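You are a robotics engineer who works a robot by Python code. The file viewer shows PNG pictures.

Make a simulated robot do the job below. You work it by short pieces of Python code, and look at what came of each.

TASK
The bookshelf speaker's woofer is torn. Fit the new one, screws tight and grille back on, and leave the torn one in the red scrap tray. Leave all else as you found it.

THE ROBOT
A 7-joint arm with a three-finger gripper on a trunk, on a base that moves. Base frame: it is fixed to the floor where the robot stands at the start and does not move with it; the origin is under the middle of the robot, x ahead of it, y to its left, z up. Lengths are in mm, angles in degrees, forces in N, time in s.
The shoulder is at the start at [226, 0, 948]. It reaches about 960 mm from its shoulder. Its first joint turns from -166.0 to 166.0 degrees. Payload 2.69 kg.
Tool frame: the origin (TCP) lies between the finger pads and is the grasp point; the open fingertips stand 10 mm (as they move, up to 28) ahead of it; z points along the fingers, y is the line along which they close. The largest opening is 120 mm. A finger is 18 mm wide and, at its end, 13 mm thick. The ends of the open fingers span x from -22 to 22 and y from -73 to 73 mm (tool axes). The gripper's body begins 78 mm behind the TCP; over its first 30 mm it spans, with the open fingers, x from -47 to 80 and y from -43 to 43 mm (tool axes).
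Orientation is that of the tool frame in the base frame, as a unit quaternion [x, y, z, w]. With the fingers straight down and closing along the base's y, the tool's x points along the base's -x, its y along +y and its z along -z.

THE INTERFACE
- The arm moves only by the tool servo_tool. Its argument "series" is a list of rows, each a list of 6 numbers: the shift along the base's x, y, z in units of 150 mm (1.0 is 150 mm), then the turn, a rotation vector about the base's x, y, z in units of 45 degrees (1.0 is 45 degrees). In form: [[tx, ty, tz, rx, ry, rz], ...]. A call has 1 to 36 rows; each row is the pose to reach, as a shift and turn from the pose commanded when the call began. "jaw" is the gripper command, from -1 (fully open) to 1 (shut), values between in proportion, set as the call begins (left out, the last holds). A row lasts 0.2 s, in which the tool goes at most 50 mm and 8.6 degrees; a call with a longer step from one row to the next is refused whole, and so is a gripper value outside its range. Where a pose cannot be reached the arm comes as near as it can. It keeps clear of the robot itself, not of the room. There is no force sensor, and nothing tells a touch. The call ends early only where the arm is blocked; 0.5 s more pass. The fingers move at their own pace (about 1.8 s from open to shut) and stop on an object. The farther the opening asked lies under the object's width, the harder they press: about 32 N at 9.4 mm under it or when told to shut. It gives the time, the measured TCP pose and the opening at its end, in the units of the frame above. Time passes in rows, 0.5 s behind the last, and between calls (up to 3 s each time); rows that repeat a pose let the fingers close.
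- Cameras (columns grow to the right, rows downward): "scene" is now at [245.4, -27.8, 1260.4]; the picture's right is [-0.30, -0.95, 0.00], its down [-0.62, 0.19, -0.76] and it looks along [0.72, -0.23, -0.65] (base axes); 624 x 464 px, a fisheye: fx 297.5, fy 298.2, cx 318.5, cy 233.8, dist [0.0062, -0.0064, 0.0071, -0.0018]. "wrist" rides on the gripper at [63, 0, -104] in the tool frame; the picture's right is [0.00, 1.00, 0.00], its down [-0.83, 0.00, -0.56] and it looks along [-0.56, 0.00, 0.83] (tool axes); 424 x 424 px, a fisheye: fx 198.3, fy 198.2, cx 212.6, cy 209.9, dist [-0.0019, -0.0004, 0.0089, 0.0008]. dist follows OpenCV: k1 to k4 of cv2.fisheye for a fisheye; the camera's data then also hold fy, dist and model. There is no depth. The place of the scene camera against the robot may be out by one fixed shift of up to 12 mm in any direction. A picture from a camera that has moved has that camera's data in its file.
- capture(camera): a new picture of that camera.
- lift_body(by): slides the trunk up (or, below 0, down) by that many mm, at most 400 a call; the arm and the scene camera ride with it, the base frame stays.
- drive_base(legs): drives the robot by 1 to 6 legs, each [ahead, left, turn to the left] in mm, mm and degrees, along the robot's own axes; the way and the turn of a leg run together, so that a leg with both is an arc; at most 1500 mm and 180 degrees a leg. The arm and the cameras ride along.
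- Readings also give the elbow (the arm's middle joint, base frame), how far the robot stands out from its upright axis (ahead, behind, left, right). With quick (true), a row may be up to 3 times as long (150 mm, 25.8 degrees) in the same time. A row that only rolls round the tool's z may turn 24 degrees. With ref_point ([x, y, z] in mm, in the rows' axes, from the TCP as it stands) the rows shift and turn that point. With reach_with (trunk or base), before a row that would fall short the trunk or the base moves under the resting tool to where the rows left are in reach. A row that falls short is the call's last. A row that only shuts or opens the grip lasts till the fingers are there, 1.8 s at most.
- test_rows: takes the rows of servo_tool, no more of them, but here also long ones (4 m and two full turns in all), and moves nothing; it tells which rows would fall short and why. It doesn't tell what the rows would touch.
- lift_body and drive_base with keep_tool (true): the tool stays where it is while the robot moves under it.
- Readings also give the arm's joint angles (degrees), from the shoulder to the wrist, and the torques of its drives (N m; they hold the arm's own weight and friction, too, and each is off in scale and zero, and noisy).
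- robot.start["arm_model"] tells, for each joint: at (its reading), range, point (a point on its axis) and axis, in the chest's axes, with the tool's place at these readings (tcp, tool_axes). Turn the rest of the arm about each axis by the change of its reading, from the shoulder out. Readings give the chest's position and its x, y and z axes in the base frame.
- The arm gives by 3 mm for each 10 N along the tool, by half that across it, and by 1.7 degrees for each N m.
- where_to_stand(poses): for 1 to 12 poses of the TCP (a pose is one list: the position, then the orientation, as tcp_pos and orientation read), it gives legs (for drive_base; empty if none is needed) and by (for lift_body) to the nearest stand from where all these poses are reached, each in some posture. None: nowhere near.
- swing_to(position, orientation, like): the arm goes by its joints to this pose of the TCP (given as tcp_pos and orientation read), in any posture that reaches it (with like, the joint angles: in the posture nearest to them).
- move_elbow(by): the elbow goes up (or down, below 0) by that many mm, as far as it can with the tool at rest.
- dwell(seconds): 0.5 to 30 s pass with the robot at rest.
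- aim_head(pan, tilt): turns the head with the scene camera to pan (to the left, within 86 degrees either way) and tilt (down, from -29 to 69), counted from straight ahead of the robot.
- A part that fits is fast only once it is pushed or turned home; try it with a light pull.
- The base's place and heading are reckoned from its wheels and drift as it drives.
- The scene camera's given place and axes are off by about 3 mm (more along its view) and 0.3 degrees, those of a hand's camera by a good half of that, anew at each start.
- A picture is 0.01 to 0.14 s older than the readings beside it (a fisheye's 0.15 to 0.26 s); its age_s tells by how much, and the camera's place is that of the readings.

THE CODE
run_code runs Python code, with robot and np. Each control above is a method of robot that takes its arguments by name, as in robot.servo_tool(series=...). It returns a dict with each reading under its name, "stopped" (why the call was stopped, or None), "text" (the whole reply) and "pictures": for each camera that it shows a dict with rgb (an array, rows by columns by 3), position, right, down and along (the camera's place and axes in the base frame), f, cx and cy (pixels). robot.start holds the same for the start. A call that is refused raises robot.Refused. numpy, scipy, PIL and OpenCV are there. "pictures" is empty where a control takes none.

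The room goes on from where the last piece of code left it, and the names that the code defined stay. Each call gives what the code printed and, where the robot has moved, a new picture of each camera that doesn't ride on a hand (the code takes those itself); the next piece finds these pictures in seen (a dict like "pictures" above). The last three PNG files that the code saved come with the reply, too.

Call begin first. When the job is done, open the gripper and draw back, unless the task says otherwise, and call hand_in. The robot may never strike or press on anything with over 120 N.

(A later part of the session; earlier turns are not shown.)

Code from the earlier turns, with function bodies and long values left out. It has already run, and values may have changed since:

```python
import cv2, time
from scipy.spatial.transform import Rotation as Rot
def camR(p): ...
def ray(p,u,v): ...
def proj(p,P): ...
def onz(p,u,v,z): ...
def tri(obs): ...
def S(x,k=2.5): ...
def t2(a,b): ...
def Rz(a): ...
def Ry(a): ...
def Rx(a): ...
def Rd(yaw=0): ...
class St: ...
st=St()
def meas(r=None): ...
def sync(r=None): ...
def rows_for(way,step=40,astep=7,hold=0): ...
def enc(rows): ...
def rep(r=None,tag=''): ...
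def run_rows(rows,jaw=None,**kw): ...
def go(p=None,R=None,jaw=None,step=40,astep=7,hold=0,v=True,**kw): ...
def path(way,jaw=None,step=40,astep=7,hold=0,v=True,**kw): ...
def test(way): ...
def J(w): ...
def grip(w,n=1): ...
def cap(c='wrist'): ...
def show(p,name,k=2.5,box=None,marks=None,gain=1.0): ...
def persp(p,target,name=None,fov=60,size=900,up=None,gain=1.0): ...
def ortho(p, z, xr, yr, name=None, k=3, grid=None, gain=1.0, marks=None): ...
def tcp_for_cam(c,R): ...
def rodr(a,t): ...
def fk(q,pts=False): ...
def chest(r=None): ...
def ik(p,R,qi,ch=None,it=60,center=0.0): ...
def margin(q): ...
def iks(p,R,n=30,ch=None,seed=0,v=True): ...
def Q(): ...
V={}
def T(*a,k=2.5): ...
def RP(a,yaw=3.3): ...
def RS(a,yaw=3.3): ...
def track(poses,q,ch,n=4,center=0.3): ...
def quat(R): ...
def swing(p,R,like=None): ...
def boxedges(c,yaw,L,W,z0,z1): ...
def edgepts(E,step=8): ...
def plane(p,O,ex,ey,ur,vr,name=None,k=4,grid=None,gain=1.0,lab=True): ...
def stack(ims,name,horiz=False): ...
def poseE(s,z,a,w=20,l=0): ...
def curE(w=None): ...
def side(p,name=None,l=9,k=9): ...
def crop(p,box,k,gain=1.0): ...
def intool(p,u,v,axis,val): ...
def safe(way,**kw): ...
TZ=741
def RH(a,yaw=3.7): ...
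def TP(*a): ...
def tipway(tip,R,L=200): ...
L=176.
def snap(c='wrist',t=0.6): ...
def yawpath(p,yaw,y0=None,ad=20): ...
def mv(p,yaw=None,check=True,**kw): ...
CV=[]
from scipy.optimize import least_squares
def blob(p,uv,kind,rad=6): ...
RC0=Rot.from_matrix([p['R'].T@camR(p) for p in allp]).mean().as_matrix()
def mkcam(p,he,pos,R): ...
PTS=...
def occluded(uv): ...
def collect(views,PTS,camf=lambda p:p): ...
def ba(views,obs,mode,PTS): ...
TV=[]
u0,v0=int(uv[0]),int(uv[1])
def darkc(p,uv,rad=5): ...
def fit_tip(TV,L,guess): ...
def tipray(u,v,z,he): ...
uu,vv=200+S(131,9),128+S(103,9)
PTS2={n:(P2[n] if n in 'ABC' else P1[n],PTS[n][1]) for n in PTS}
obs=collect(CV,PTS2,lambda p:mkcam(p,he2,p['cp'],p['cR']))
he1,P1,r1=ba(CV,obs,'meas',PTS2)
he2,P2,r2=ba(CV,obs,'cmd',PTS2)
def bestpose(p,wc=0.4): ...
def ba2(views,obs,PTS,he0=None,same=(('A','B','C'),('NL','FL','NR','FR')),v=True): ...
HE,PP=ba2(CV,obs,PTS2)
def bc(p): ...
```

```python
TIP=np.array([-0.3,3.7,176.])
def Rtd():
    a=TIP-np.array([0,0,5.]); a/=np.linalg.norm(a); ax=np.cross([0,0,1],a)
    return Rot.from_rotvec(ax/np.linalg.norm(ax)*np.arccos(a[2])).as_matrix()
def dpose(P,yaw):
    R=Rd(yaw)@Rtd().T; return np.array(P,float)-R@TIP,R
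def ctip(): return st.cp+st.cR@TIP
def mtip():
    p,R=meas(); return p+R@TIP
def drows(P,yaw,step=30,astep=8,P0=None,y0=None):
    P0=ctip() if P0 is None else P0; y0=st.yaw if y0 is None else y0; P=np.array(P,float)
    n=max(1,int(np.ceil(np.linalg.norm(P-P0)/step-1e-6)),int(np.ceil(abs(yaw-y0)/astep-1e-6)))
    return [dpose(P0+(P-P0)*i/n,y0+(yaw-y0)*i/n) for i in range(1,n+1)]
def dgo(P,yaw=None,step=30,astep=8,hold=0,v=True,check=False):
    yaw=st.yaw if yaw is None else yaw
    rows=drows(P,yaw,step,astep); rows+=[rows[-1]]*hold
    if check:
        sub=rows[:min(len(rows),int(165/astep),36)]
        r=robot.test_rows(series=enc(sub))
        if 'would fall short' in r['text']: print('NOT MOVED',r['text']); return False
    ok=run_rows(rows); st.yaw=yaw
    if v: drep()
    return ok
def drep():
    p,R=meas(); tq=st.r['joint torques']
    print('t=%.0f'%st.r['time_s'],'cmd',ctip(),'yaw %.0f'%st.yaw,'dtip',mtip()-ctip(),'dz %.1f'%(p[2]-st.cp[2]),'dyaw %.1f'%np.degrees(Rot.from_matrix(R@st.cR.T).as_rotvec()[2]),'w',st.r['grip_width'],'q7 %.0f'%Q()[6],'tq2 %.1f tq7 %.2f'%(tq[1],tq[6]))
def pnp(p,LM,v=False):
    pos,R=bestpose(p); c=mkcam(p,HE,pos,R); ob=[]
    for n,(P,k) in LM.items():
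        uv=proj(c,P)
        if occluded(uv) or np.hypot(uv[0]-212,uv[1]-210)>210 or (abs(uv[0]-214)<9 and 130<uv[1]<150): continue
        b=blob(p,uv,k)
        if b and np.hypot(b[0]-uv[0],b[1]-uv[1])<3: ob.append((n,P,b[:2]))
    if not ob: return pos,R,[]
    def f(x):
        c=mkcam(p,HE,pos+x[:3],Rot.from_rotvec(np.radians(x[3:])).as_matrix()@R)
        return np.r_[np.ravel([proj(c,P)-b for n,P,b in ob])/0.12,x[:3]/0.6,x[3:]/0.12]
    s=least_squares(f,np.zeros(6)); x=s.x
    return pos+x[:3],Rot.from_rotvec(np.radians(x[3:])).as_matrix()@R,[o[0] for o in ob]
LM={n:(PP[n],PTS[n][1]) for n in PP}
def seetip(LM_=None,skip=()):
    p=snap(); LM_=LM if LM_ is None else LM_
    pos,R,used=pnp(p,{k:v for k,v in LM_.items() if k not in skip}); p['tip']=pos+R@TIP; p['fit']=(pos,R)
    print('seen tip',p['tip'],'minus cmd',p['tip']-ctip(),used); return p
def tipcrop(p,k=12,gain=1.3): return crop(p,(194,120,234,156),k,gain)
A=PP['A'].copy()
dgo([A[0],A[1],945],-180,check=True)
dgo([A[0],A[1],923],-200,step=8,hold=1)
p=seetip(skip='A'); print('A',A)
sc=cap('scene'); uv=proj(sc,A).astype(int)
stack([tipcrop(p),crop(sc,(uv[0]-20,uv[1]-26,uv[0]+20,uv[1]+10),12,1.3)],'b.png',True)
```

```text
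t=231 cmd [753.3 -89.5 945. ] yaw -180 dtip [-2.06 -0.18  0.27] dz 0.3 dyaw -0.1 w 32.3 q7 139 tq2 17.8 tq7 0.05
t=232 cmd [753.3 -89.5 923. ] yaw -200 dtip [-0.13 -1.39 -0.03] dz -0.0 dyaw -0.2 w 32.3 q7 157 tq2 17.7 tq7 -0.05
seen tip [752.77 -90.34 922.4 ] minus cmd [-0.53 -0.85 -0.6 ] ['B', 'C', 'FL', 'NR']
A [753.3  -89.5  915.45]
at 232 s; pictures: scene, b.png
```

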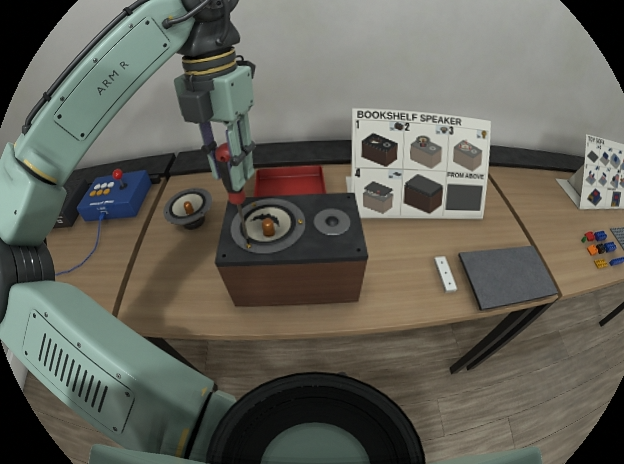

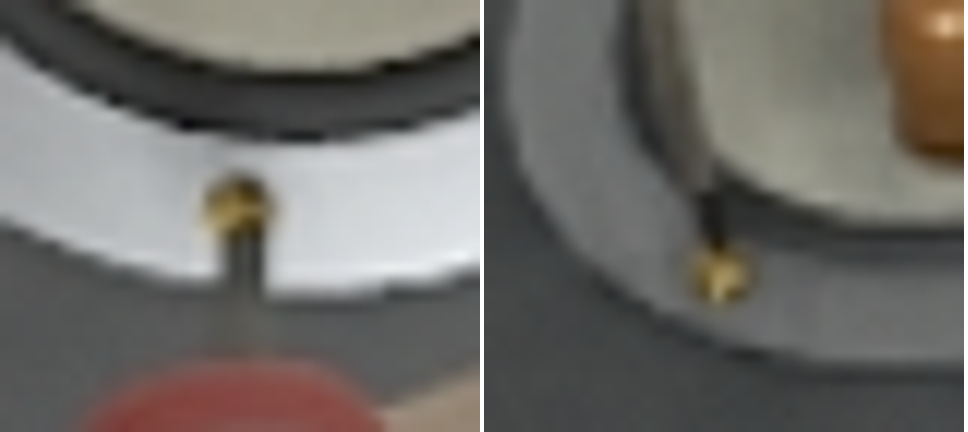

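```python
xy=A[:2]+[0.4,0.7]
for z in [919,916,913,911]:
    dgo([*xy,z],step=2,hold=1); print('   meas tip z %.1f'%mtip()[2])
p=seetip(skip='A')
def scrop(P,k=12):
    sc=cap('scene'); uv=proj(sc,P).astype(int); return crop(sc,(uv[0]-20,uv[1]-26,uv[0]+20,uv[1]+10),k,1.3)
stack([tipcrop(p),scrop(A)],'b.png',True)
```

```text
t=233 cmd [753.7 -88.8 919. ] yaw -200 dtip [-1.38 -0.63 -0.44] dz -0.4 dyaw -0.2 w 32.3 q7 159 tq2 16.4 tq7 0.05
   meas tip z 918.6
t=234 cmd [753.7 -88.8 916. ] yaw -200 dtip [-0.03 -1.9   0.27] dz 0.3 dyaw -0.0 w 32.3 q7 159 tq2 16.4 tq7 0.05
   meas tip z 916.3
t=235 cmd [753.7 -88.8 913. ] yaw -200 dtip [-0.33 -2.1   3.17] dz 3.2 dyaw -0.0 w 32.3 q7 159 tq2 15.0 tq7 0.01
   meas tip z 916.2
t=235 cmd [753.7 -88.8 911. ] yaw -200 dtip [-1.01 -0.7   7.06] dz 7.1 dyaw -0.2 w 32.3 q7 159 tq2 13.7 tq7 0.03
   meas tip z 918.1
seen tip [753.14 -89.61 915.9 ] minus cmd [-0.55 -0.82  4.9 ] ['B', 'C', 'FL', 'NR']
at 236 s; pictures: scene, b.png
```

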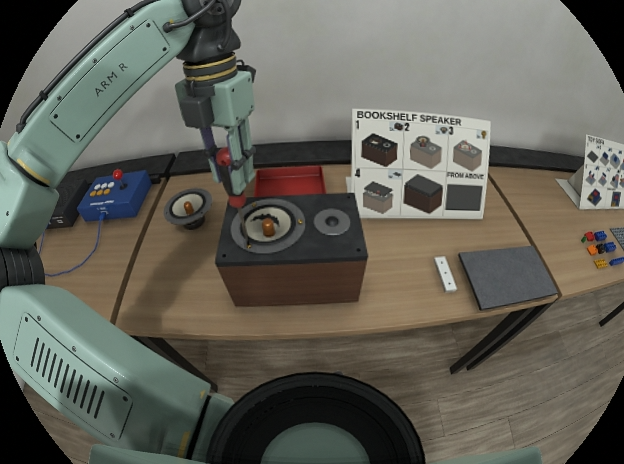

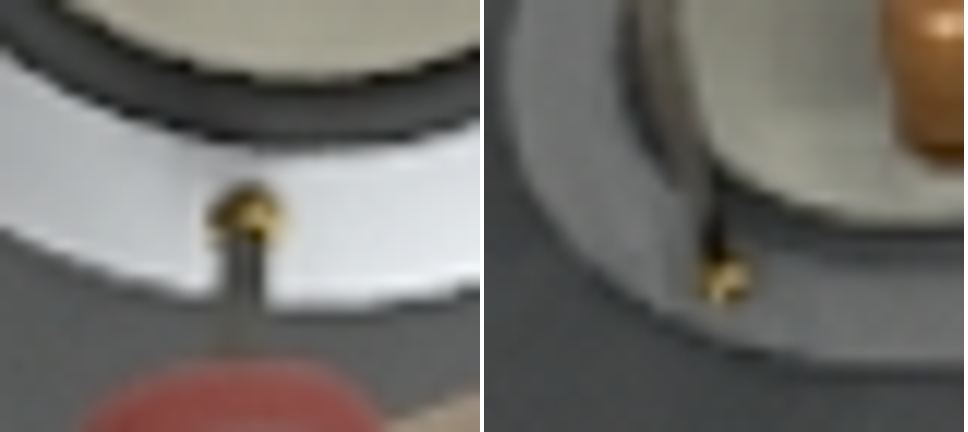

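```python
ims=[]
for y_ in range(-185,-79,15):
    dgo([*xy,912],y_,astep=5,hold=0); 
    if y_ in (-170,-140,-110,-80):
        p=seetip(skip='A'); ims.append(tipcrop(p,9))
stack([stack(ims,None,True),scrop(A)],'b.png')
```

```text
t=237 cmd [753.7 -88.8 912. ] yaw -185 dtip [-0.45 -0.2   3.86] dz 3.9 dyaw -0.4 w 32.3 q7 146 tq2 14.9 tq7 0.01
t=238 cmd [753.7 -88.8 912. ] yaw -170 dtip [-0.17 -0.05  3.87] dz 3.9 dyaw -0.0 w 32.3 q7 131 tq2 15.4 tq7 0.06
seen tip [753.59 -89.75 915.17] minus cmd [-0.11 -0.95  3.17] ['B', 'C', 'FL', 'NR', 'FR']
t=240 cmd [753.7 -88.8 912. ] yaw -155 dtip [-0.34  0.13  3.86] dz 3.9 dyaw -0.2 w 32.3 q7 116 tq2 13.8 tq7 0.08
t=241 cmd [753.7 -88.8 912. ] yaw -140 dtip [-0.52  0.18  3.96] dz 4.0 dyaw -0.0 w 32.3 q7 101 tq2 15.5 tq7 0.03
seen tip [753.64 -89.59 915.35] minus cmd [-0.05 -0.79  3.35] ['B', 'NL', 'FL', 'NR', 'FR']
t=242 cmd [753.7 -88.8 912. ] yaw -125 dtip [0.25 0.36 3.97] dz 4.0 dyaw -0.2 w 32.3 q7 86 tq2 15.1 tq7 0.05
t=243 cmd [753.7 -88.8 912. ] yaw -110 dtip [-0.11  0.44  3.96] dz 4.0 dyaw -0.4 w 32.3 q7 72 tq2 15.4 tq7 0.01
seen tip [753.97 -89.41 915.28] minus cmd [ 0.28 -0.61  3.28] ['B', 'NL', 'FL', 'FR']
t=245 cmd [753.7 -88.8 912. ] yaw -95 dtip [-0.25  1.17  4.07] dz 4.1 dyaw -0.6 w 32.3 q7 57 tq2 15.9 tq7 0.03
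t=246 cmd [753.7 -88.8 912. ] yaw -80 dtip [-0.25  0.54  2.46] dz 2.5 dyaw -0.3 w 32.3 q7 41 tq2 15.0 tq7 0.09
seen tip [753.9  -89.32 915.01] minus cmd [ 0.21 -0.52  3.01] ['NL', 'FL']
at 247 s; pictures: scene, b.png
```

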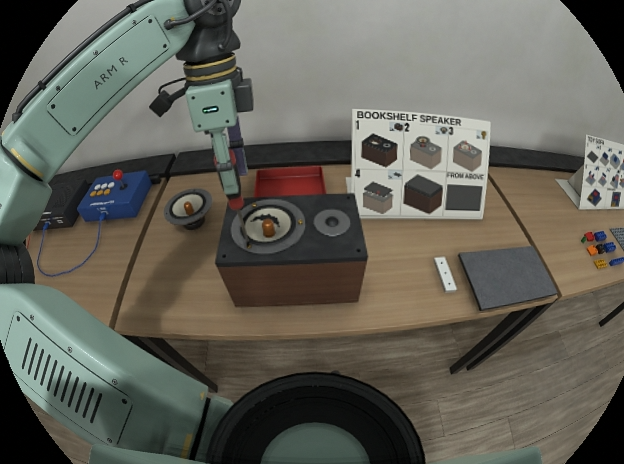

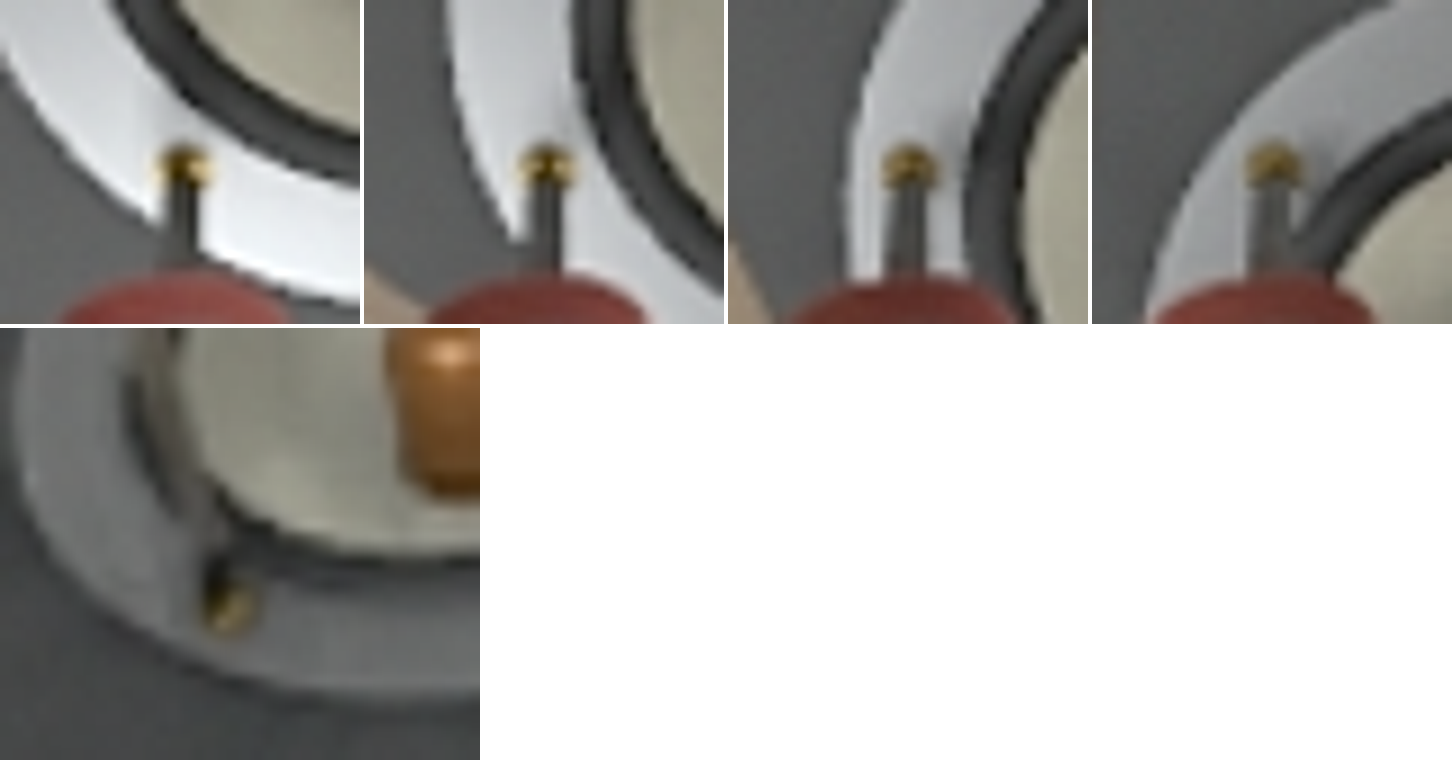

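```python
ims=[]
for y_ in [-20,40,100]:
    dgo([*xy,912],y_,astep=8,hold=0); p=seetip(skip='A'); ims.append(tipcrop(p,9))
dgo([*xy,930],step=4,hold=1); p=seetip(skip='A'); ims.append(tipcrop(p,9))
stack([stack(ims,None,True),scrop(A)],'b.png')
```

```text
t=248 cmd [753.7 -88.8 912. ] yaw -20 dtip [0.07 0.43 3.66] dz 3.7 dyaw -0.1 w 32.3 q7 -18 tq2 14.9 tq7 0.04
seen tip [753.9  -89.32 914.36] minus cmd [ 0.2  -0.52  2.36] ['NL', 'NR']
t=251 cmd [753.7 -88.8 912. ] yaw 40 dtip [ 0.34 -0.59  4.26] dz 4.3 dyaw -0.2 w 32.3 q7 -78 tq2 14.6 tq7 0.03
seen tip [753.13 -89.39 914.74] minus cmd [-0.57 -0.59  2.74] ['C', 'NR', 'FR']
t=254 cmd [753.7 -88.8 912. ] yaw 100 dtip [-1.74 -0.92  2.36] dz 2.4 dyaw -0.4 w 32.3 q7 -138 tq2 14.6 tq7 0.04
seen tip [752.66 -89.7  915.56] minus cmd [-1.03 -0.9   3.56] ['B', 'C', 'FL']
t=256 cmd [753.7 -88.8 930. ] yaw 100 dtip [0.95 0.04 1.46] dz 1.5 dyaw -0.3 w 32.3 q7 -139 tq2 16.7 tq7 0.09
seen tip [753.51 -89.59 929.95] minus cmd [-0.19 -0.79 -0.05] ['B', 'C', 'FL', 'NR']
at 256 s; pictures: scene, b.png
```

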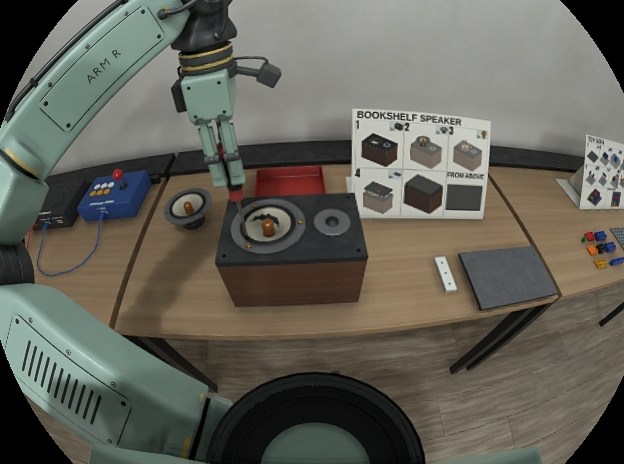

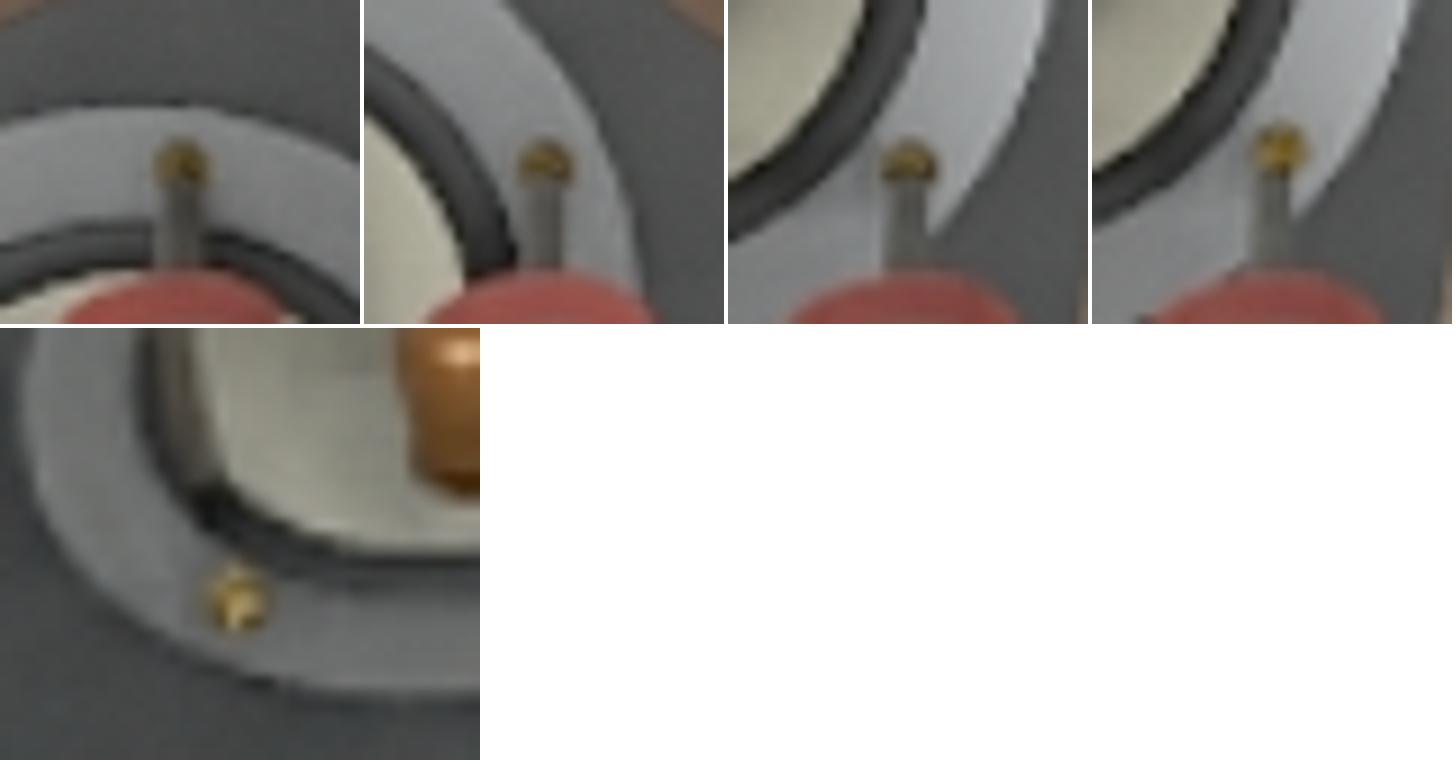

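```python
def sblob(s,uv,kind,rad=4.5):
    a=s['rgb'].astype(float); u,v=uv
    for it in range(5):
        x0,y0=int(round(u)),int(round(v)); r=8
        sub=a[y0-r:y0+r+1,x0-r:x0+r+1]; yy,xx=np.mgrid[y0-r:y0+r+1,x0-r:x0+r+1]
        d=np.hypot(xx-u,yy-v); m=d<=rad; ring=(d>rad-1)&(d<=rad+1)
        if kind=='y': s_=((sub[...,0]+sub[...,1])/2-sub[...,2])/(sub.max(2)+20); s_=s_-np.median(s_[ring])
        else: g=sub.mean(2); bg=np.median(g[ring]); s_=(bg-g)/bg
        pk=np.sort(s_[m])[-3]; wgt=np.clip(s_/pk-0.3,0,0.7)*m
        u=(wgt*xx).sum()/wgt.sum(); v=(wgt*yy).sum()/wgt.sum()
    return np.array([u,v])
def sheights(names='ABC',refs=('NL','NR','FR'),n=3,v=True):
    out=[]
    for i in range(n):
        s=cap('scene')
        d=np.mean([sblob(s,proj(s,PP[k])+SOFF,'k')-proj(s,PP[k]) for k in refs],0); row=[]
        for k in names:
            b=sblob(s,proj(s,PP[k])+d,'y')-d; e=proj(s,PP[k]+[0,0,1])-proj(s,PP[k])
            row.append((b-proj(s,PP[k]))@e/(e@e))
        out.append(row)
    out=np.mean(out,0)
    if v: print('heights',dict(zip(names,np.round(out,1))),'d',d)
    return out
SOFF=np.array([-1.,-3.5])
h0=sheights()
def stroke(xy,z,ya,yb,lift=10,v=True):
    dgo([*xy,z+lift+3],ya,astep=20,step=6,v=False)
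    dgo([*xy,z],step=3,hold=1,v=False); z1=mtip()[2]
    dgo([*xy,z],yb,astep=12,v=v); z2=mtip()[2]
    dgo([*xy,z+lift+6],step=4,v=False)
    print('   tip z start %.1f end %.1f'%(z1,z2))
for i in range(2):
    stroke(xy,911.5,-205,115); sheights()
stack([tipcrop(snap()),scrop(A)],'b.png',True)
```

```text
heights {'A': np.float64(1.4), 'B': np.float64(-0.8), 'C': np.float64(0.2)} d [-1.33 -4.07]
t=268 cmd [753.7 -88.8 911.5] yaw 115 dtip [-1.66 -2.35  5.16] dz 5.2 dyaw -0.3 w 32.3 q7 -154 tq2 14.8 tq7 0.10
   tip z start 917.2 end 916.7
heights {'A': np.float64(1.8), 'B': np.float64(-1.0), 'C': np.float64(-0.4)} d [-1.17 -4.  ]
t=280 cmd [753.7 -88.8 911.5] yaw 115 dtip [-0.66 -2.64  5.66] dz 5.7 dyaw -0.1 w 32.3 q7 -153 tq2 12.5 tq7 0.02
   tip z start 916.9 end 917.2
heights {'A': np.float64(3.0), 'B': np.float64(0.0), 'C': np.float64(0.5)} d [-1.33 -3.99]
at 282 s; pictures: scene, b.png
```

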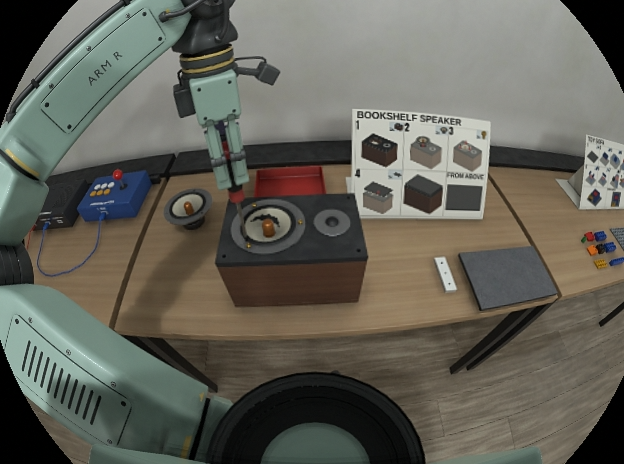

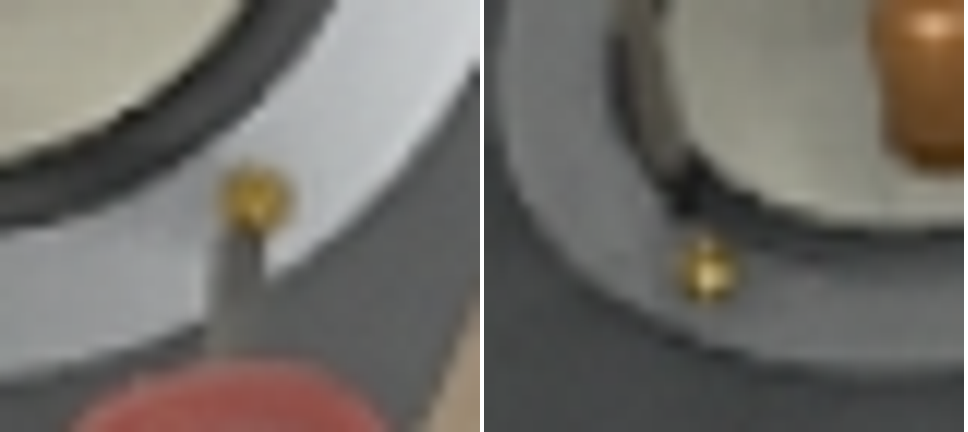

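```python
t0=time.time()
ims=[]
for i in range(2):
    stroke(xy,913,-205,115); sheights(); ims.append(stack([tipcrop(snap(),9),scrop(A,9)],None,True))
stack(ims,'b.png'); print(time.time()-t0)
```

```text
t=294 cmd [753.7 -88.8 913. ] yaw 115 dtip [-2.06 -1.43  4.56] dz 4.6 dyaw -0.3 w 32.3 q7 -154 tq2 13.9 tq7 0.12
   tip z start 918.3 end 917.6
heights {'A': np.float64(3.3), 'B': np.float64(-0.3), 'C': np.float64(0.5)} d [-1.31 -4.  ]
t=307 cmd [753.7 -88.8 913. ] yaw 115 dtip [-2.08 -0.76  5.16] dz 5.2 dyaw -0.2 w 32.3 q7 -154 tq2 14.0 tq7 0.05
   tip z start 918.6 end 918.2
heights {'A': np.float64(3.5), 'B': np.float64(-0.8), 'C': np.float64(0.3)} d [-1.3  -4.04]
39.97847080230713
at 309 s; pictures: scene, b.png
```

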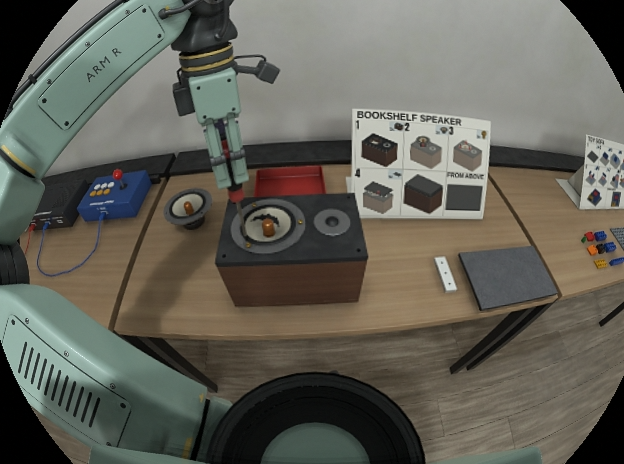

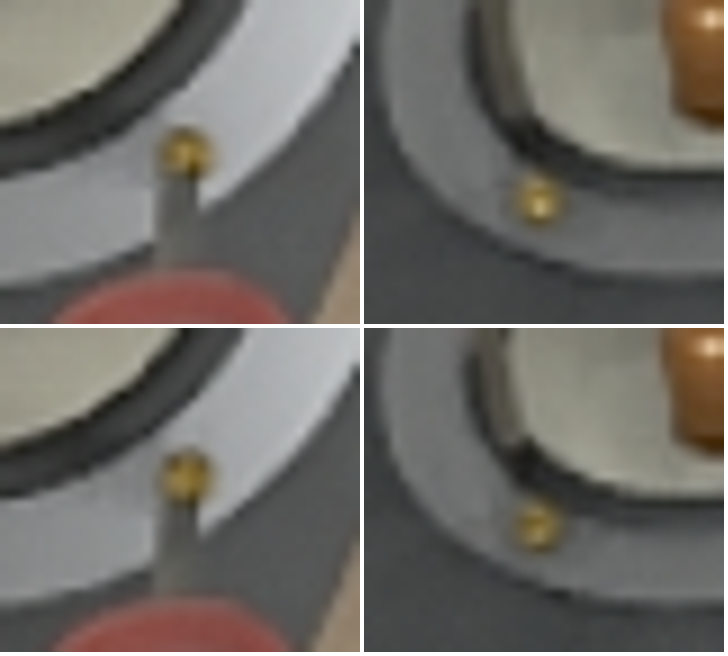

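```python
ims=[]
for i in range(3):
    stroke(xy,914.5+0.6*i,-205,115); h=sheights(); ims.append(stack([tipcrop(snap(),7),scrop(A,7)],None,True))
stack(ims,'b.png')
```

```text
t=321 cmd [753.7 -88.8 914.5] yaw 115 dtip [-1.85 -1.46  5.16] dz 5.2 dyaw 0.0 w 32.3 q7 -154 tq2 13.9 tq7 0.09
   tip z start 919.1 end 919.7
heights {'A': np.float64(3.5), 'B': np.float64(-0.8), 'C': np.float64(0.2)} d [-1.29 -4.27]
t=335 cmd [753.7 -88.8 915.1] yaw 115 dtip [-2.36 -0.73  2.76] dz 2.8 dyaw -0.4 w 32.3 q7 -153 tq2 14.4 tq7 0.05
   tip z start 919.4 end 917.9
heights {'A': np.float64(3.5), 'B': np.float64(-0.6), 'C': np.float64(0.3)} d [-1.31 -4.05]
t=348 cmd [753.7 -88.8 915.7] yaw 115 dtip [-0.66 -1.04  2.76] dz 2.8 dyaw 0.1 w 32.3 q7 -154 tq2 14.4 tq7 -0.01
   tip z start 919.0 end 918.5
heights {'A': np.float64(3.4), 'B': np.float64(-1.1), 'C': np.float64(-0.5)} d [-1.14 -4.39]
at 350 s; pictures: scene, b.png
```

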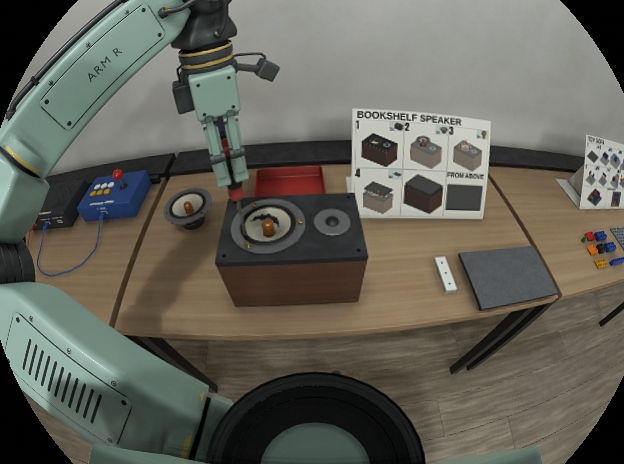

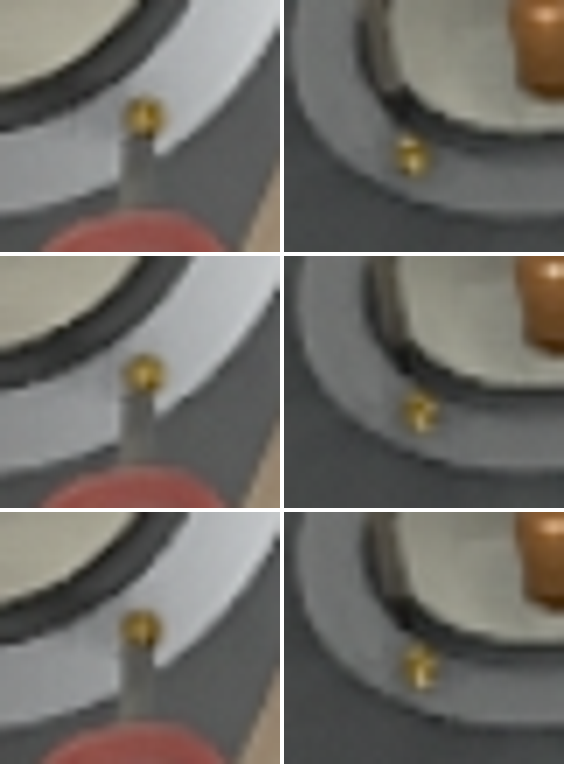

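```python
def approach(n,P,z=923,skip=None,LM_=None):
    dgo([*ctip()[:2],945],v=False)
    dgo([P[0],P[1],945],-60,astep=10,v=False)
    c=Q()[6]+st.yaw; ya,yb=c-160,c+160
    dgo([P[0],P[1],z+4],ya,step=6,astep=15,v=False); dgo([P[0],P[1],z],step=3,hold=1,v=False)
    p=seetip(LM_,skip=skip or n); corr=np.array(P[:2])-p['tip'][:2]
    print('yaw range',ya,yb,'corr',corr,Q())
    return np.array(P[:2])+np.clip(corr,-1.5,1.5)*0.8,ya,yb,p
B=PP['B'].copy()
xyB,ya,yb,p=approach('B',B)
ims=[tipcrop(p,8)]
dgo([*xyB,911.5],step=2,hold=1); ims.append(tipcrop(snap(),8))
for d in [3,6,9,12,16,22,30,45,60,75,90,105]:
    dgo([*xyB,911.5],ya+d,astep=5)
ims.append(tipcrop(snap(),8))
dgo([*xyB,911.5],yb,astep=12); ims.append(tipcrop(seetip(skip='B'),8))
dgo([*xyB,929],step=4,v=False); sheights()
stack(ims,'b.png',True)
```

```text
Traceback (most recent call last):
  File "code64", line 11, in <module>
    xyB,ya,yb,p=approach('B',B)
                ~~~~~~~~^^^^^^^
  File "code64", line 4, in approach
    dgo([P[0],P[1],945],-60,astep=10,v=False)
    ~~~^^^^^^^^^^^^^^^^^^^^^^^^^^^^^^^^^^^^^^
  File "code57", line 22, in dgo
    ok=run_rows(rows); st.yaw=yaw
  File "code3", line 43, in run_rows
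    r=robot.servo_tool(**a); st.r=r
Refused: row 1 steps farther than a row can; nothing moved
at 351 s; pictures: scene
```

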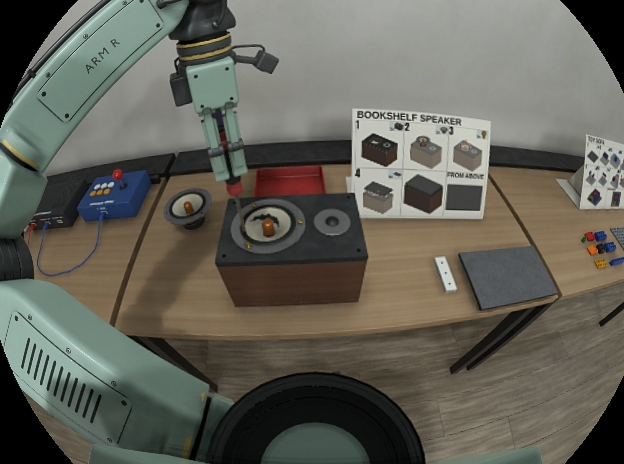

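```python
def approach(n,P,z=923,skip=None,LM_=None,start=-1,zt=945):
    dgo([*ctip()[:2],max(zt,ctip()[2])],v=False)
    dgo(ctip(),-60,astep=20,v=False)
    dgo([P[0],P[1],zt],v=False)
    c=Q()[6]+st.yaw; ya,yb=c-160,c+160
    dgo(ctip(),ya if start<0 else yb,astep=20,v=False)
    dgo([P[0],P[1],z+4],step=8,v=False); dgo([P[0],P[1],z],step=3,hold=1,v=False)
    p=seetip(LM_,skip=skip or n); corr=np.array(P[:2])-p['tip'][:2]
    print('yaw range',ya,yb,'corr',corr,Q())
    return np.array(P[:2])+np.clip(corr,-1.5,1.5)*0.8,ya,yb,p
B=PP['B'].copy()
xyB,ya,yb,p=approach('B',B)
ims=[tipcrop(p,8)]
dgo([*xyB,911.5],step=2,hold=1); ims.append(tipcrop(snap(),8))
for d in [3,6,9,12,16,22,30,45,60,75,90,105]:
    dgo([*xyB,911.5],ya+d,astep=5)
ims.append(tipcrop(snap(),8))
dgo([*xyB,911.5],yb,astep=12); ims.append(tipcrop(seetip(skip='B'),8))
dgo([*xyB,929],step=4,v=False); sheights()
stack(ims,'b.png',True)
```

```text
seen tip [864.22 -82.21 922.51] minus cmd [-0.45  0.1  -0.49] ['FL', 'NR', 'FR']
yaw range -190.9 129.1 corr [ 0.45 -0.1 ] [ -63.2  111.5   66.2   87.4 -111.  -113.6  158.2]
t=360 cmd [865.03 -82.39 911.5 ] yaw -191 dtip [ 0.41 -1.33  3.96] dz 4.0 dyaw -0.5 w 32.3 q7 158 tq2 17.3 tq7 0.12
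t=362 cmd [865.03 -82.39 911.5 ] yaw -188 dtip [ 0.37 -1.65  4.97] dz 5.0 dyaw -0.4 w 32.3 q7 156 tq2 18.5 tq7 -0.06
t=362 cmd [865.03 -82.39 911.5 ] yaw -185 dtip [-0.01 -1.47  3.16] dz 3.2 dyaw -0.1 w 32.3 q7 152 tq2 17.3 tq7 0.05
t=363 cmd [865.03 -82.39 911.5 ] yaw -182 dtip [-0.07 -1.8   3.16] dz 3.2 dyaw -0.5 w 32.3 q7 150 tq2 17.3 tq7 0.14
t=364 cmd [865.03 -82.39 911.5 ] yaw -179 dtip [ 0.26 -1.44  3.16] dz 3.2 dyaw -0.1 w 32.3 q7 146 tq2 18.3 tq7 0.00
t=364 cmd [865.03 -82.39 911.5 ] yaw -175 dtip [-0.79 -0.34  3.96] dz 4.0 dyaw -0.1 w 32.3 q7 143 tq2 18.1 tq7 0.01
t=365 cmd [865.03 -82.39 911.5 ] yaw -169 dtip [-0.61 -0.17  3.96] dz 4.0 dyaw -0.3 w 32.3 q7 137 tq2 17.9 tq7 -0.03
t=366 cmd [865.03 -82.39 911.5 ] yaw -161 dtip [-0.95 -1.08  3.86] dz 3.9 dyaw -0.2 w 32.3 q7 130 tq2 17.8 tq7 0.08
t=366 cmd [865.03 -82.39 911.5 ] yaw -146 dtip [-0.2  -0.96  3.87] dz 3.9 dyaw -0.3 w 32.3 q7 116 tq2 17.6 tq7 0.08
t=367 cmd [865.03 -82.39 911.5 ] yaw -131 dtip [-0.11 -1.01  3.87] dz 3.9 dyaw -0.2 w 32.3 q7 101 tq2 17.7 tq7 0.05
t=368 cmd [865.03 -82.39 911.5 ] yaw -116 dtip [-0.31 -0.49  3.96] dz 4.0 dyaw -0.1 w 32.3 q7 88 tq2 16.2 tq7 0.06
t=369 cmd [865.03 -82.39 911.5 ] yaw -101 dtip [-0.24 -0.28  3.97] dz 4.0 dyaw 0.0 w 32.3 q7 72 tq2 17.0 tq7 0.02
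t=370 cmd [865.03 -82.39 911.5 ] yaw -86 dtip [ 0.73 -0.99  3.77] dz 3.8 dyaw -0.3 w 32.3 q7 57 tq2 16.5 tq7 0.04
t=375 cmd [865.03 -82.39 911.5 ] yaw 129 dtip [-0.14 -1.2   2.56] dz 2.6 dyaw -0.2 w 32.3 q7 -158 tq2 17.0 tq7 0.05
seen tip [864.03 -83.26 914.8 ] minus cmd [-1.   -0.87  3.3 ] ['C', 'NR', 'FR']
heights {'A': np.float64(3.7), 'B': np.float64(0.7), 'C': np.float64(0.6)} d [-1.27 -3.98]
at 377 s; pictures: scene, b.png
```

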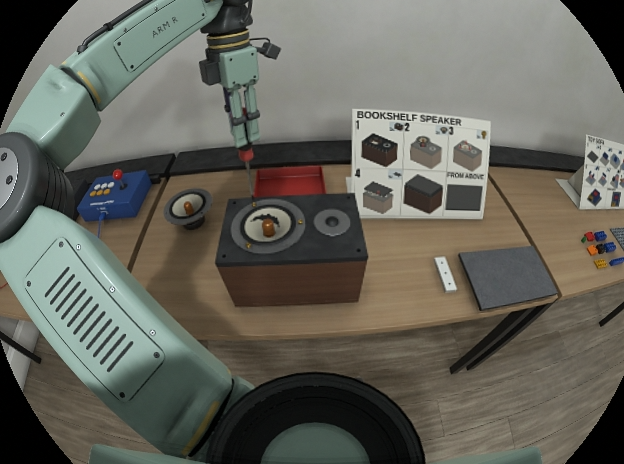

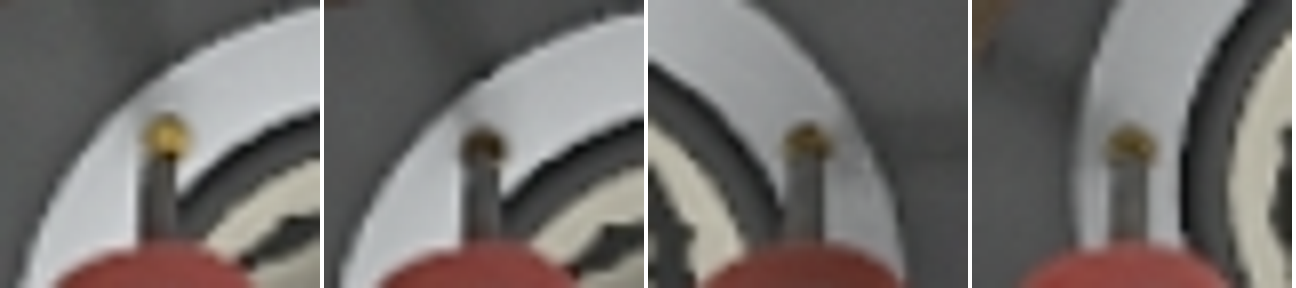

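```python
TIP=np.array([-0.3,3.2,176.]); dgo([*xyB,929],v=False)
for i in range(5):
    stroke(xyB,min(912.3+0.8*i,915),ya,yb); h=sheights()
C=PP['C'].copy()
xyC,ya,yb,p=approach('C',C); ims=[tipcrop(p,8)]
for i in range(6):
    stroke(xyC,min(911.5+0.8*i,915),ya,yb); h=sheights()
ims.append(tipcrop(snap(),8))
dgo([*xyC,945],v=False)
sc=cap('scene')
stack([stack(ims,None,True),crop(sc,(225,190,315,260),10,1.3)],'b.png')
```

```text
t=389 cmd [865.03 -82.39 912.3 ] yaw 129 dtip [-0.3  -0.99  4.17] dz 4.2 dyaw -0.4 w 32.3 q7 -157 tq2 16.7 tq7 0.05
   tip z start 916.6 end 916.5
heights {'A': np.float64(3.6), 'B': np.float64(1.7), 'C': np.float64(0.3)} d [-1.3  -4.02]
t=402 cmd [865.03 -82.39 913.1 ] yaw 129 dtip [-0.58 -0.87  2.67] dz 2.7 dyaw -0.2 w 32.3 q7 -157 tq2 17.1 tq7 -0.02
   tip z start 917.4 end 915.8
heights {'A': np.float64(3.7), 'B': np.float64(2.2), 'C': np.float64(0.5)} d [-1.24 -3.98]
t=415 cmd [865.03 -82.39 913.9 ] yaw 129 dtip [-0.81 -0.14  4.07] dz 4.1 dyaw -0.3 w 32.3 q7 -157 tq2 16.8 tq7 0.01
   tip z start 917.0 end 918.0
heights {'A': np.float64(3.8), 'B': np.float64(2.5), 'C': np.float64(0.4)} d [-1.29 -3.97]
t=428 cmd [865.03 -82.39 914.7 ] yaw 129 dtip [-0.63  0.05  4.47] dz 4.5 dyaw -0.3 w 32.3 q7 -157 tq2 17.4 tq7 0.06
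   tip z start 918.3 end 919.2
heights {'A': np.float64(3.9), 'B': np.float64(2.9), 'C': np.float64(0.2)} d [-1.32 -4.02]
t=441 cmd [865.03 -82.39 915.  ] yaw 129 dtip [-0.85  0.11  3.07] dz 3.1 dyaw -0.5 w 32.3 q7 -157 tq2 17.1 tq7 0.09
   tip z start 919.5 end 918.1
heights {'A': np.float64(3.0), 'B': np.float64(2.3), 'C': np.float64(-0.5)} d [-1.16 -4.32]
seen tip [ 814.28 -182.3   921.44] minus cmd [-0.98  0.1  -1.56] ['B', 'FL', 'NR', 'FR']
yaw range -208.6 111.4 corr [ 0.98 -0.1 ] [ -59.1  110.4   60.1  100.6 -116.9 -113.8  156.4]
t=459 cmd [ 816.06 -182.49  911.5 ] yaw 111 dtip [-1.02 -1.54  3.87] dz 3.9 dyaw -0.1 w 32.3 q7 -158 tq2 14.4 tq7 0.03
   tip z start 917.2 end 915.4
heights {'A': np.float64(3.6), 'B': np.float64(3.6), 'C': np.float64(1.4)} d [-1.31 -3.95]
t=472 cmd [ 816.06 -182.49  912.3 ] yaw 111 dtip [-1.08 -0.96  2.97] dz 3.0 dyaw -0.0 w 32.3 q7 -158 tq2 14.2 tq7 0.08
   tip z start 916.2 end 915.3
heights {'A': np.float64(2.9), 'B': np.float64(2.5), 'C': np.float64(1.0)} d [-1.24 -4.21]
t=485 cmd [ 816.06 -182.49  913.1 ] yaw 111 dtip [-1.68 -0.61  3.18] dz 3.2 dyaw -0.2 w 32.3 q7 -157 tq2 14.2 tq7 0.00
   tip z start 915.9 end 916.3
heights {'A': np.float64(3.7), 'B': np.float64(3.4), 'C': np.float64(2.3)} d [-1.3  -3.99]
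t=498 cmd [ 816.06 -182.49  913.9 ] yaw 111 dtip [-2.   -0.34  4.17] dz 4.2 dyaw 0.0 w 32.0 q7 -157 tq2 14.9 tq7 0.07
   tip z start 917.4 end 918.1
heights {'A': np.float64(3.7), 'B': np.float64(3.4), 'C': np.float64(2.7)} d [-1.25 -3.99]
t=511 cmd [ 816.06 -182.49  914.7 ] yaw 111 dtip [-1.7  -0.53  2.97] dz 3.0 dyaw -0.4 w 32.0 q7 -157 tq2 15.3 tq7 -0.02
   tip z start 919.2 end 917.7
heights {'A': np.float64(3.3), 'B': np.float64(2.8), 'C': np.float64(2.6)} d [-1.23 -4.1 ]
t=524 cmd [ 816.06 -182.49  915.  ] yaw 111 dtip [-1.19 -0.02  2.98] dz 3.0 dyaw -0.4 w 32.0 q7 -157 tq2 14.9 tq7 0.00
   tip z start 919.2 end 918.0
heights {'A': np.float64(3.6), 'B': np.float64(3.2), 'C': np.float64(3.2)} d [-1.27 -4.02]
at 526 s; pictures: scene, b.png
```

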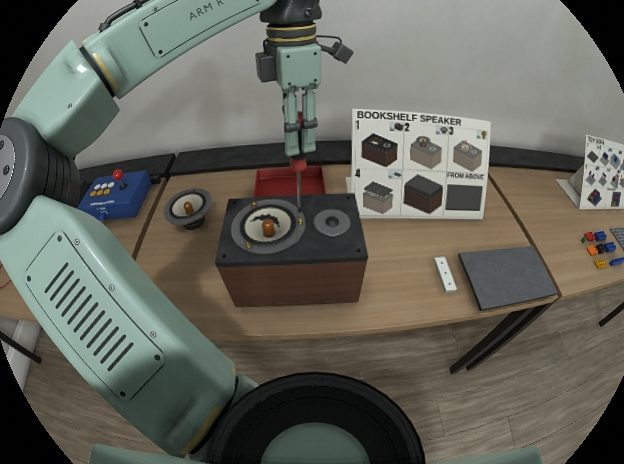

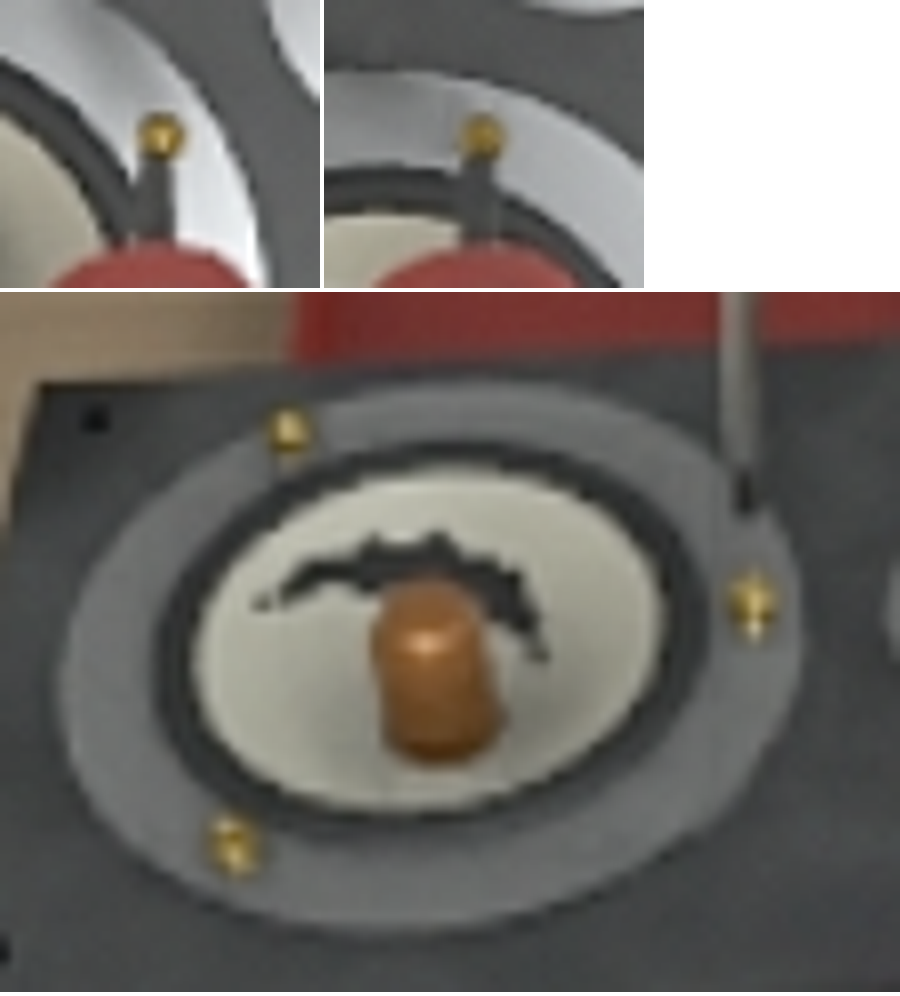

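```python
def touchz(xy,z,yaws,skip):
    out=[]
    for y_ in yaws:
        dgo([*xy,z],y_,astep=12,v=False); p=snap(); pos,R,used=pnp(p,{k:v for k,v in LM.items() if k not in skip}); out.append((pos+R@TIP)[2])
    return np.round(out,1)
def stroke2(xy,z,ya,yb,skip='ABC',lift=10,n=4):
    dgo([*xy,z+lift+3],step=8,v=False); dgo([*xy,z+lift+3],ya,astep=20,v=False)
    dgo([*xy,z],step=3,hold=1,v=False)
    zz=touchz(xy,z,np.linspace(ya,yb,n+1)[1:],skip)
    dgo([*xy,z+lift+6],step=4,v=False); print('touch z',zz,'mean %.2f'%zz.mean()); return zz
xyC=C[:2]+[0.3,0]
for i in range(2): stroke2(xyC,915.5,ya,yb)
sheights()
xyB,ya,yb,p=approach('B',B,z=927,skip='ABC')
for i in range(2): stroke2(xyB,915.5,ya,yb)
xyA,ya,yb,p=approach('A',A,z=927,skip='ABC')
for i in range(1): stroke2(xyA,915.5,ya,yb)
dgo([*xyA,945],v=False); sheights()
```

```text
touch z [918.1 918.3 917.7 917.4] mean 917.88
touch z [918.  918.1 917.6 917.3] mean 917.75
heights {'A': np.float64(3.5), 'B': np.float64(3.3), 'C': np.float64(3.0)} d [-1.27 -4.07]
seen tip [863.57 -82.53 926.59] minus cmd [-1.1  -0.22 -0.41] ['FL', 'NR', 'FR']
yaw range -190.8 129.2 corr [1.1  0.22] [ -63.1  111.7   65.8   87.  -111.2 -113.9  158.2]
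touch z [917.3 918.5 917.7 917.2] mean 917.67
touch z [917.4 917.8 917.9 917.4] mean 917.62
seen tip [752.93 -89.39 926.92] minus cmd [-0.37  0.11 -0.08] ['FL', 'NR']
yaw range -199.9 120.1 corr [ 0.37 -0.11] [ -77.7  109.9   55.8  107.3 -120.8 -114.2  158.1]
touch z [918.3 917.6 917.1 917.3] mean 917.58
heights {'A': np.float64(3.9), 'B': np.float64(2.8), 'C': np.float64(2.6)} d [-1.33 -4.  ]
at 621 s; pictures: scene
```

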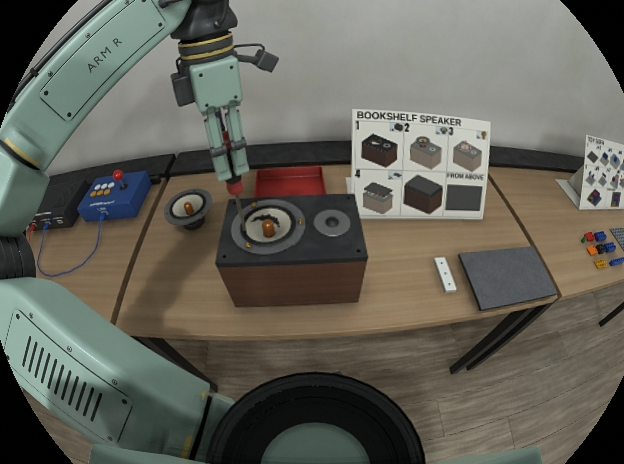

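```python
dgo(ctip(),-90,astep=20,v=False)
dgo([750,-150,950],v=False)
r=robot.drive_base(legs=[[-266,314,0]]); sync(r); print(r['text'])
ok=safe([([600,130,1100],Rd(-130)),([720,125,1000],RH(90,3))]); st.yaw=-177
p=snap(); V['u1']=p
ortho(bc(p),TZ,(580,840),(0,300),'b.png',k=3,grid=20,gain=1.3)
```

```text
time_s: 628.7
tcp_pos: [485.0, 159.4, 1126.7]
orientation: [0.708, 0.707, -0.005, -0.004]
grip_width: 32.0
joint angles: [-72.9, 115.8, 55.5, 106.2, -127.7, -112.1, 41.4]
joint torques: [-0.1, 15.73, -6.44, -4.17, -0.28, 0.11, 0.07]
elbow: [251.3, 384.0, 1208.6]
trunk travel left (down, up): [-611.0, 2.0]
robot x, y, heading: [-97.7, 93.6, 0.3]
stands out: [635.0, 306.0, 366.0, 306.0]
chest position: [30.7, 90.5, 1034.5]
chest axes: [[1.0, 0.0055, 0.0001], [-0.0055, 1.0, 0.0], [-0.0001, 0.0, 1.0]]
head pan, tilt: [0.0, 47.9]
 t=632 tcp [721.2 124.8 999.6] err [ 1.2 -0.2 -0.4] aerr [ 0.12 -0.11  0.09] w 32.0 stop None
at 633 s; pictures: scene, b.png
```

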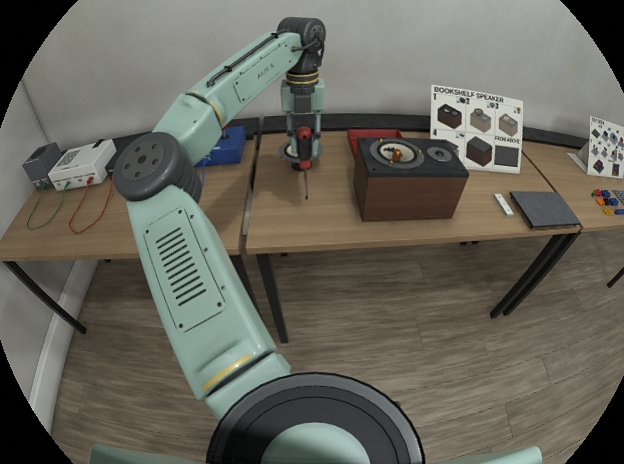

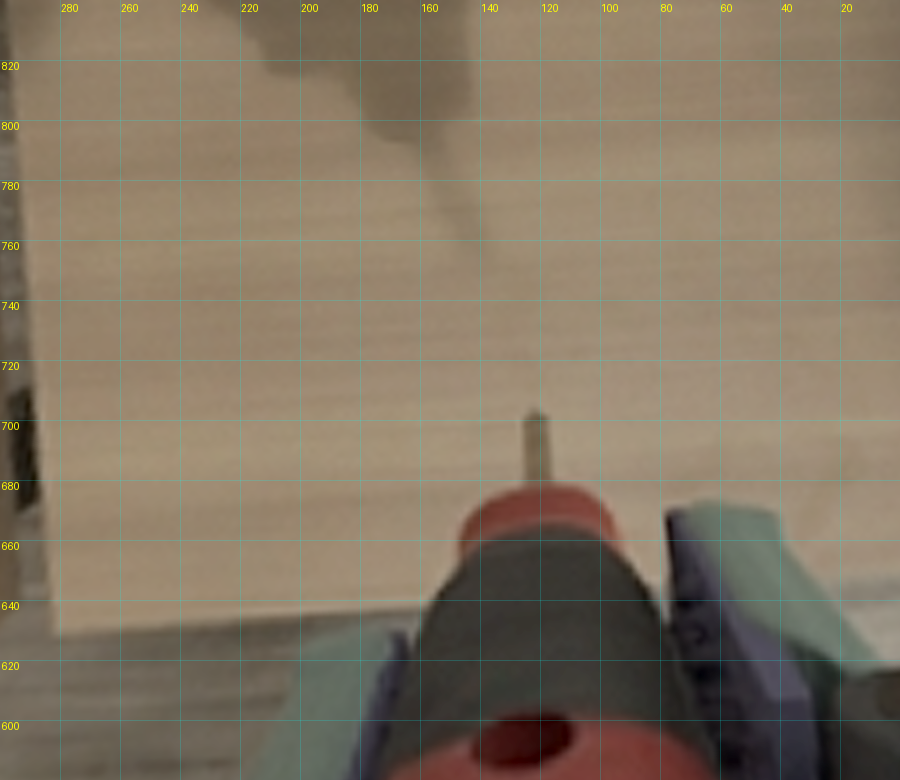

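```python
go([720,130,925],RH(90,3),step=20,v=False)
for z in [917,914,912]:
    go([720,130,z],step=3,hold=1); print(st.r['joint torques'][1])
go([720,130,990],step=20,v=False)
Rp=RH(7.5,3.5)
safe([([720,120,980],RH(60,3)),([690,118,900],RH(30,3)),([660,116,830],Rp),([631,115,790],Rp)],step=25,astep=5)
go([631,115,771],step=5,hold=1); print(st.r['joint torques'])
V['u2']=snap(); show(V['u2'],'c.png')
ortho(bc(V['u2']),TZ-1,(580,840),(20,220),'b.png',k=4,grid=20,gain=1.3)
```

```text
t=635 tcp [719.9 128.9 915.8] err [-0.1 -1.1 -1.2] aerr [0.11 0.   0.21] w 32.0 stop None
26.06
 t=635 tcp [719.7 128.8 915.5] err [-0.3 -1.2  1.5] aerr [ 0.12 -0.11  0.21] w 32.0 stop None
23.88
 t=636 tcp [719.4 128.8 915.5] err [-0.6 -1.2  3.5] aerr [ 0.12 -0.23  0.21] w 32.0 stop None
21.74
 t=641 tcp [630.4 115.7 789.9] err [-0.6  0.7 -0.1] aerr [-0.16  0.2   0.33] w 32.0 stop None
 t=642 tcp [631.1 114.4 769.6] err [ 0.1 -0.6 -1.4] aerr [-0.24 -0.13  0.25] w 32.0 stop None
[0.21, 13.66, -6.6, 10.76, 1.71, -0.04, -0.03]
at 643 s; pictures: scene, c.png, b.png
```

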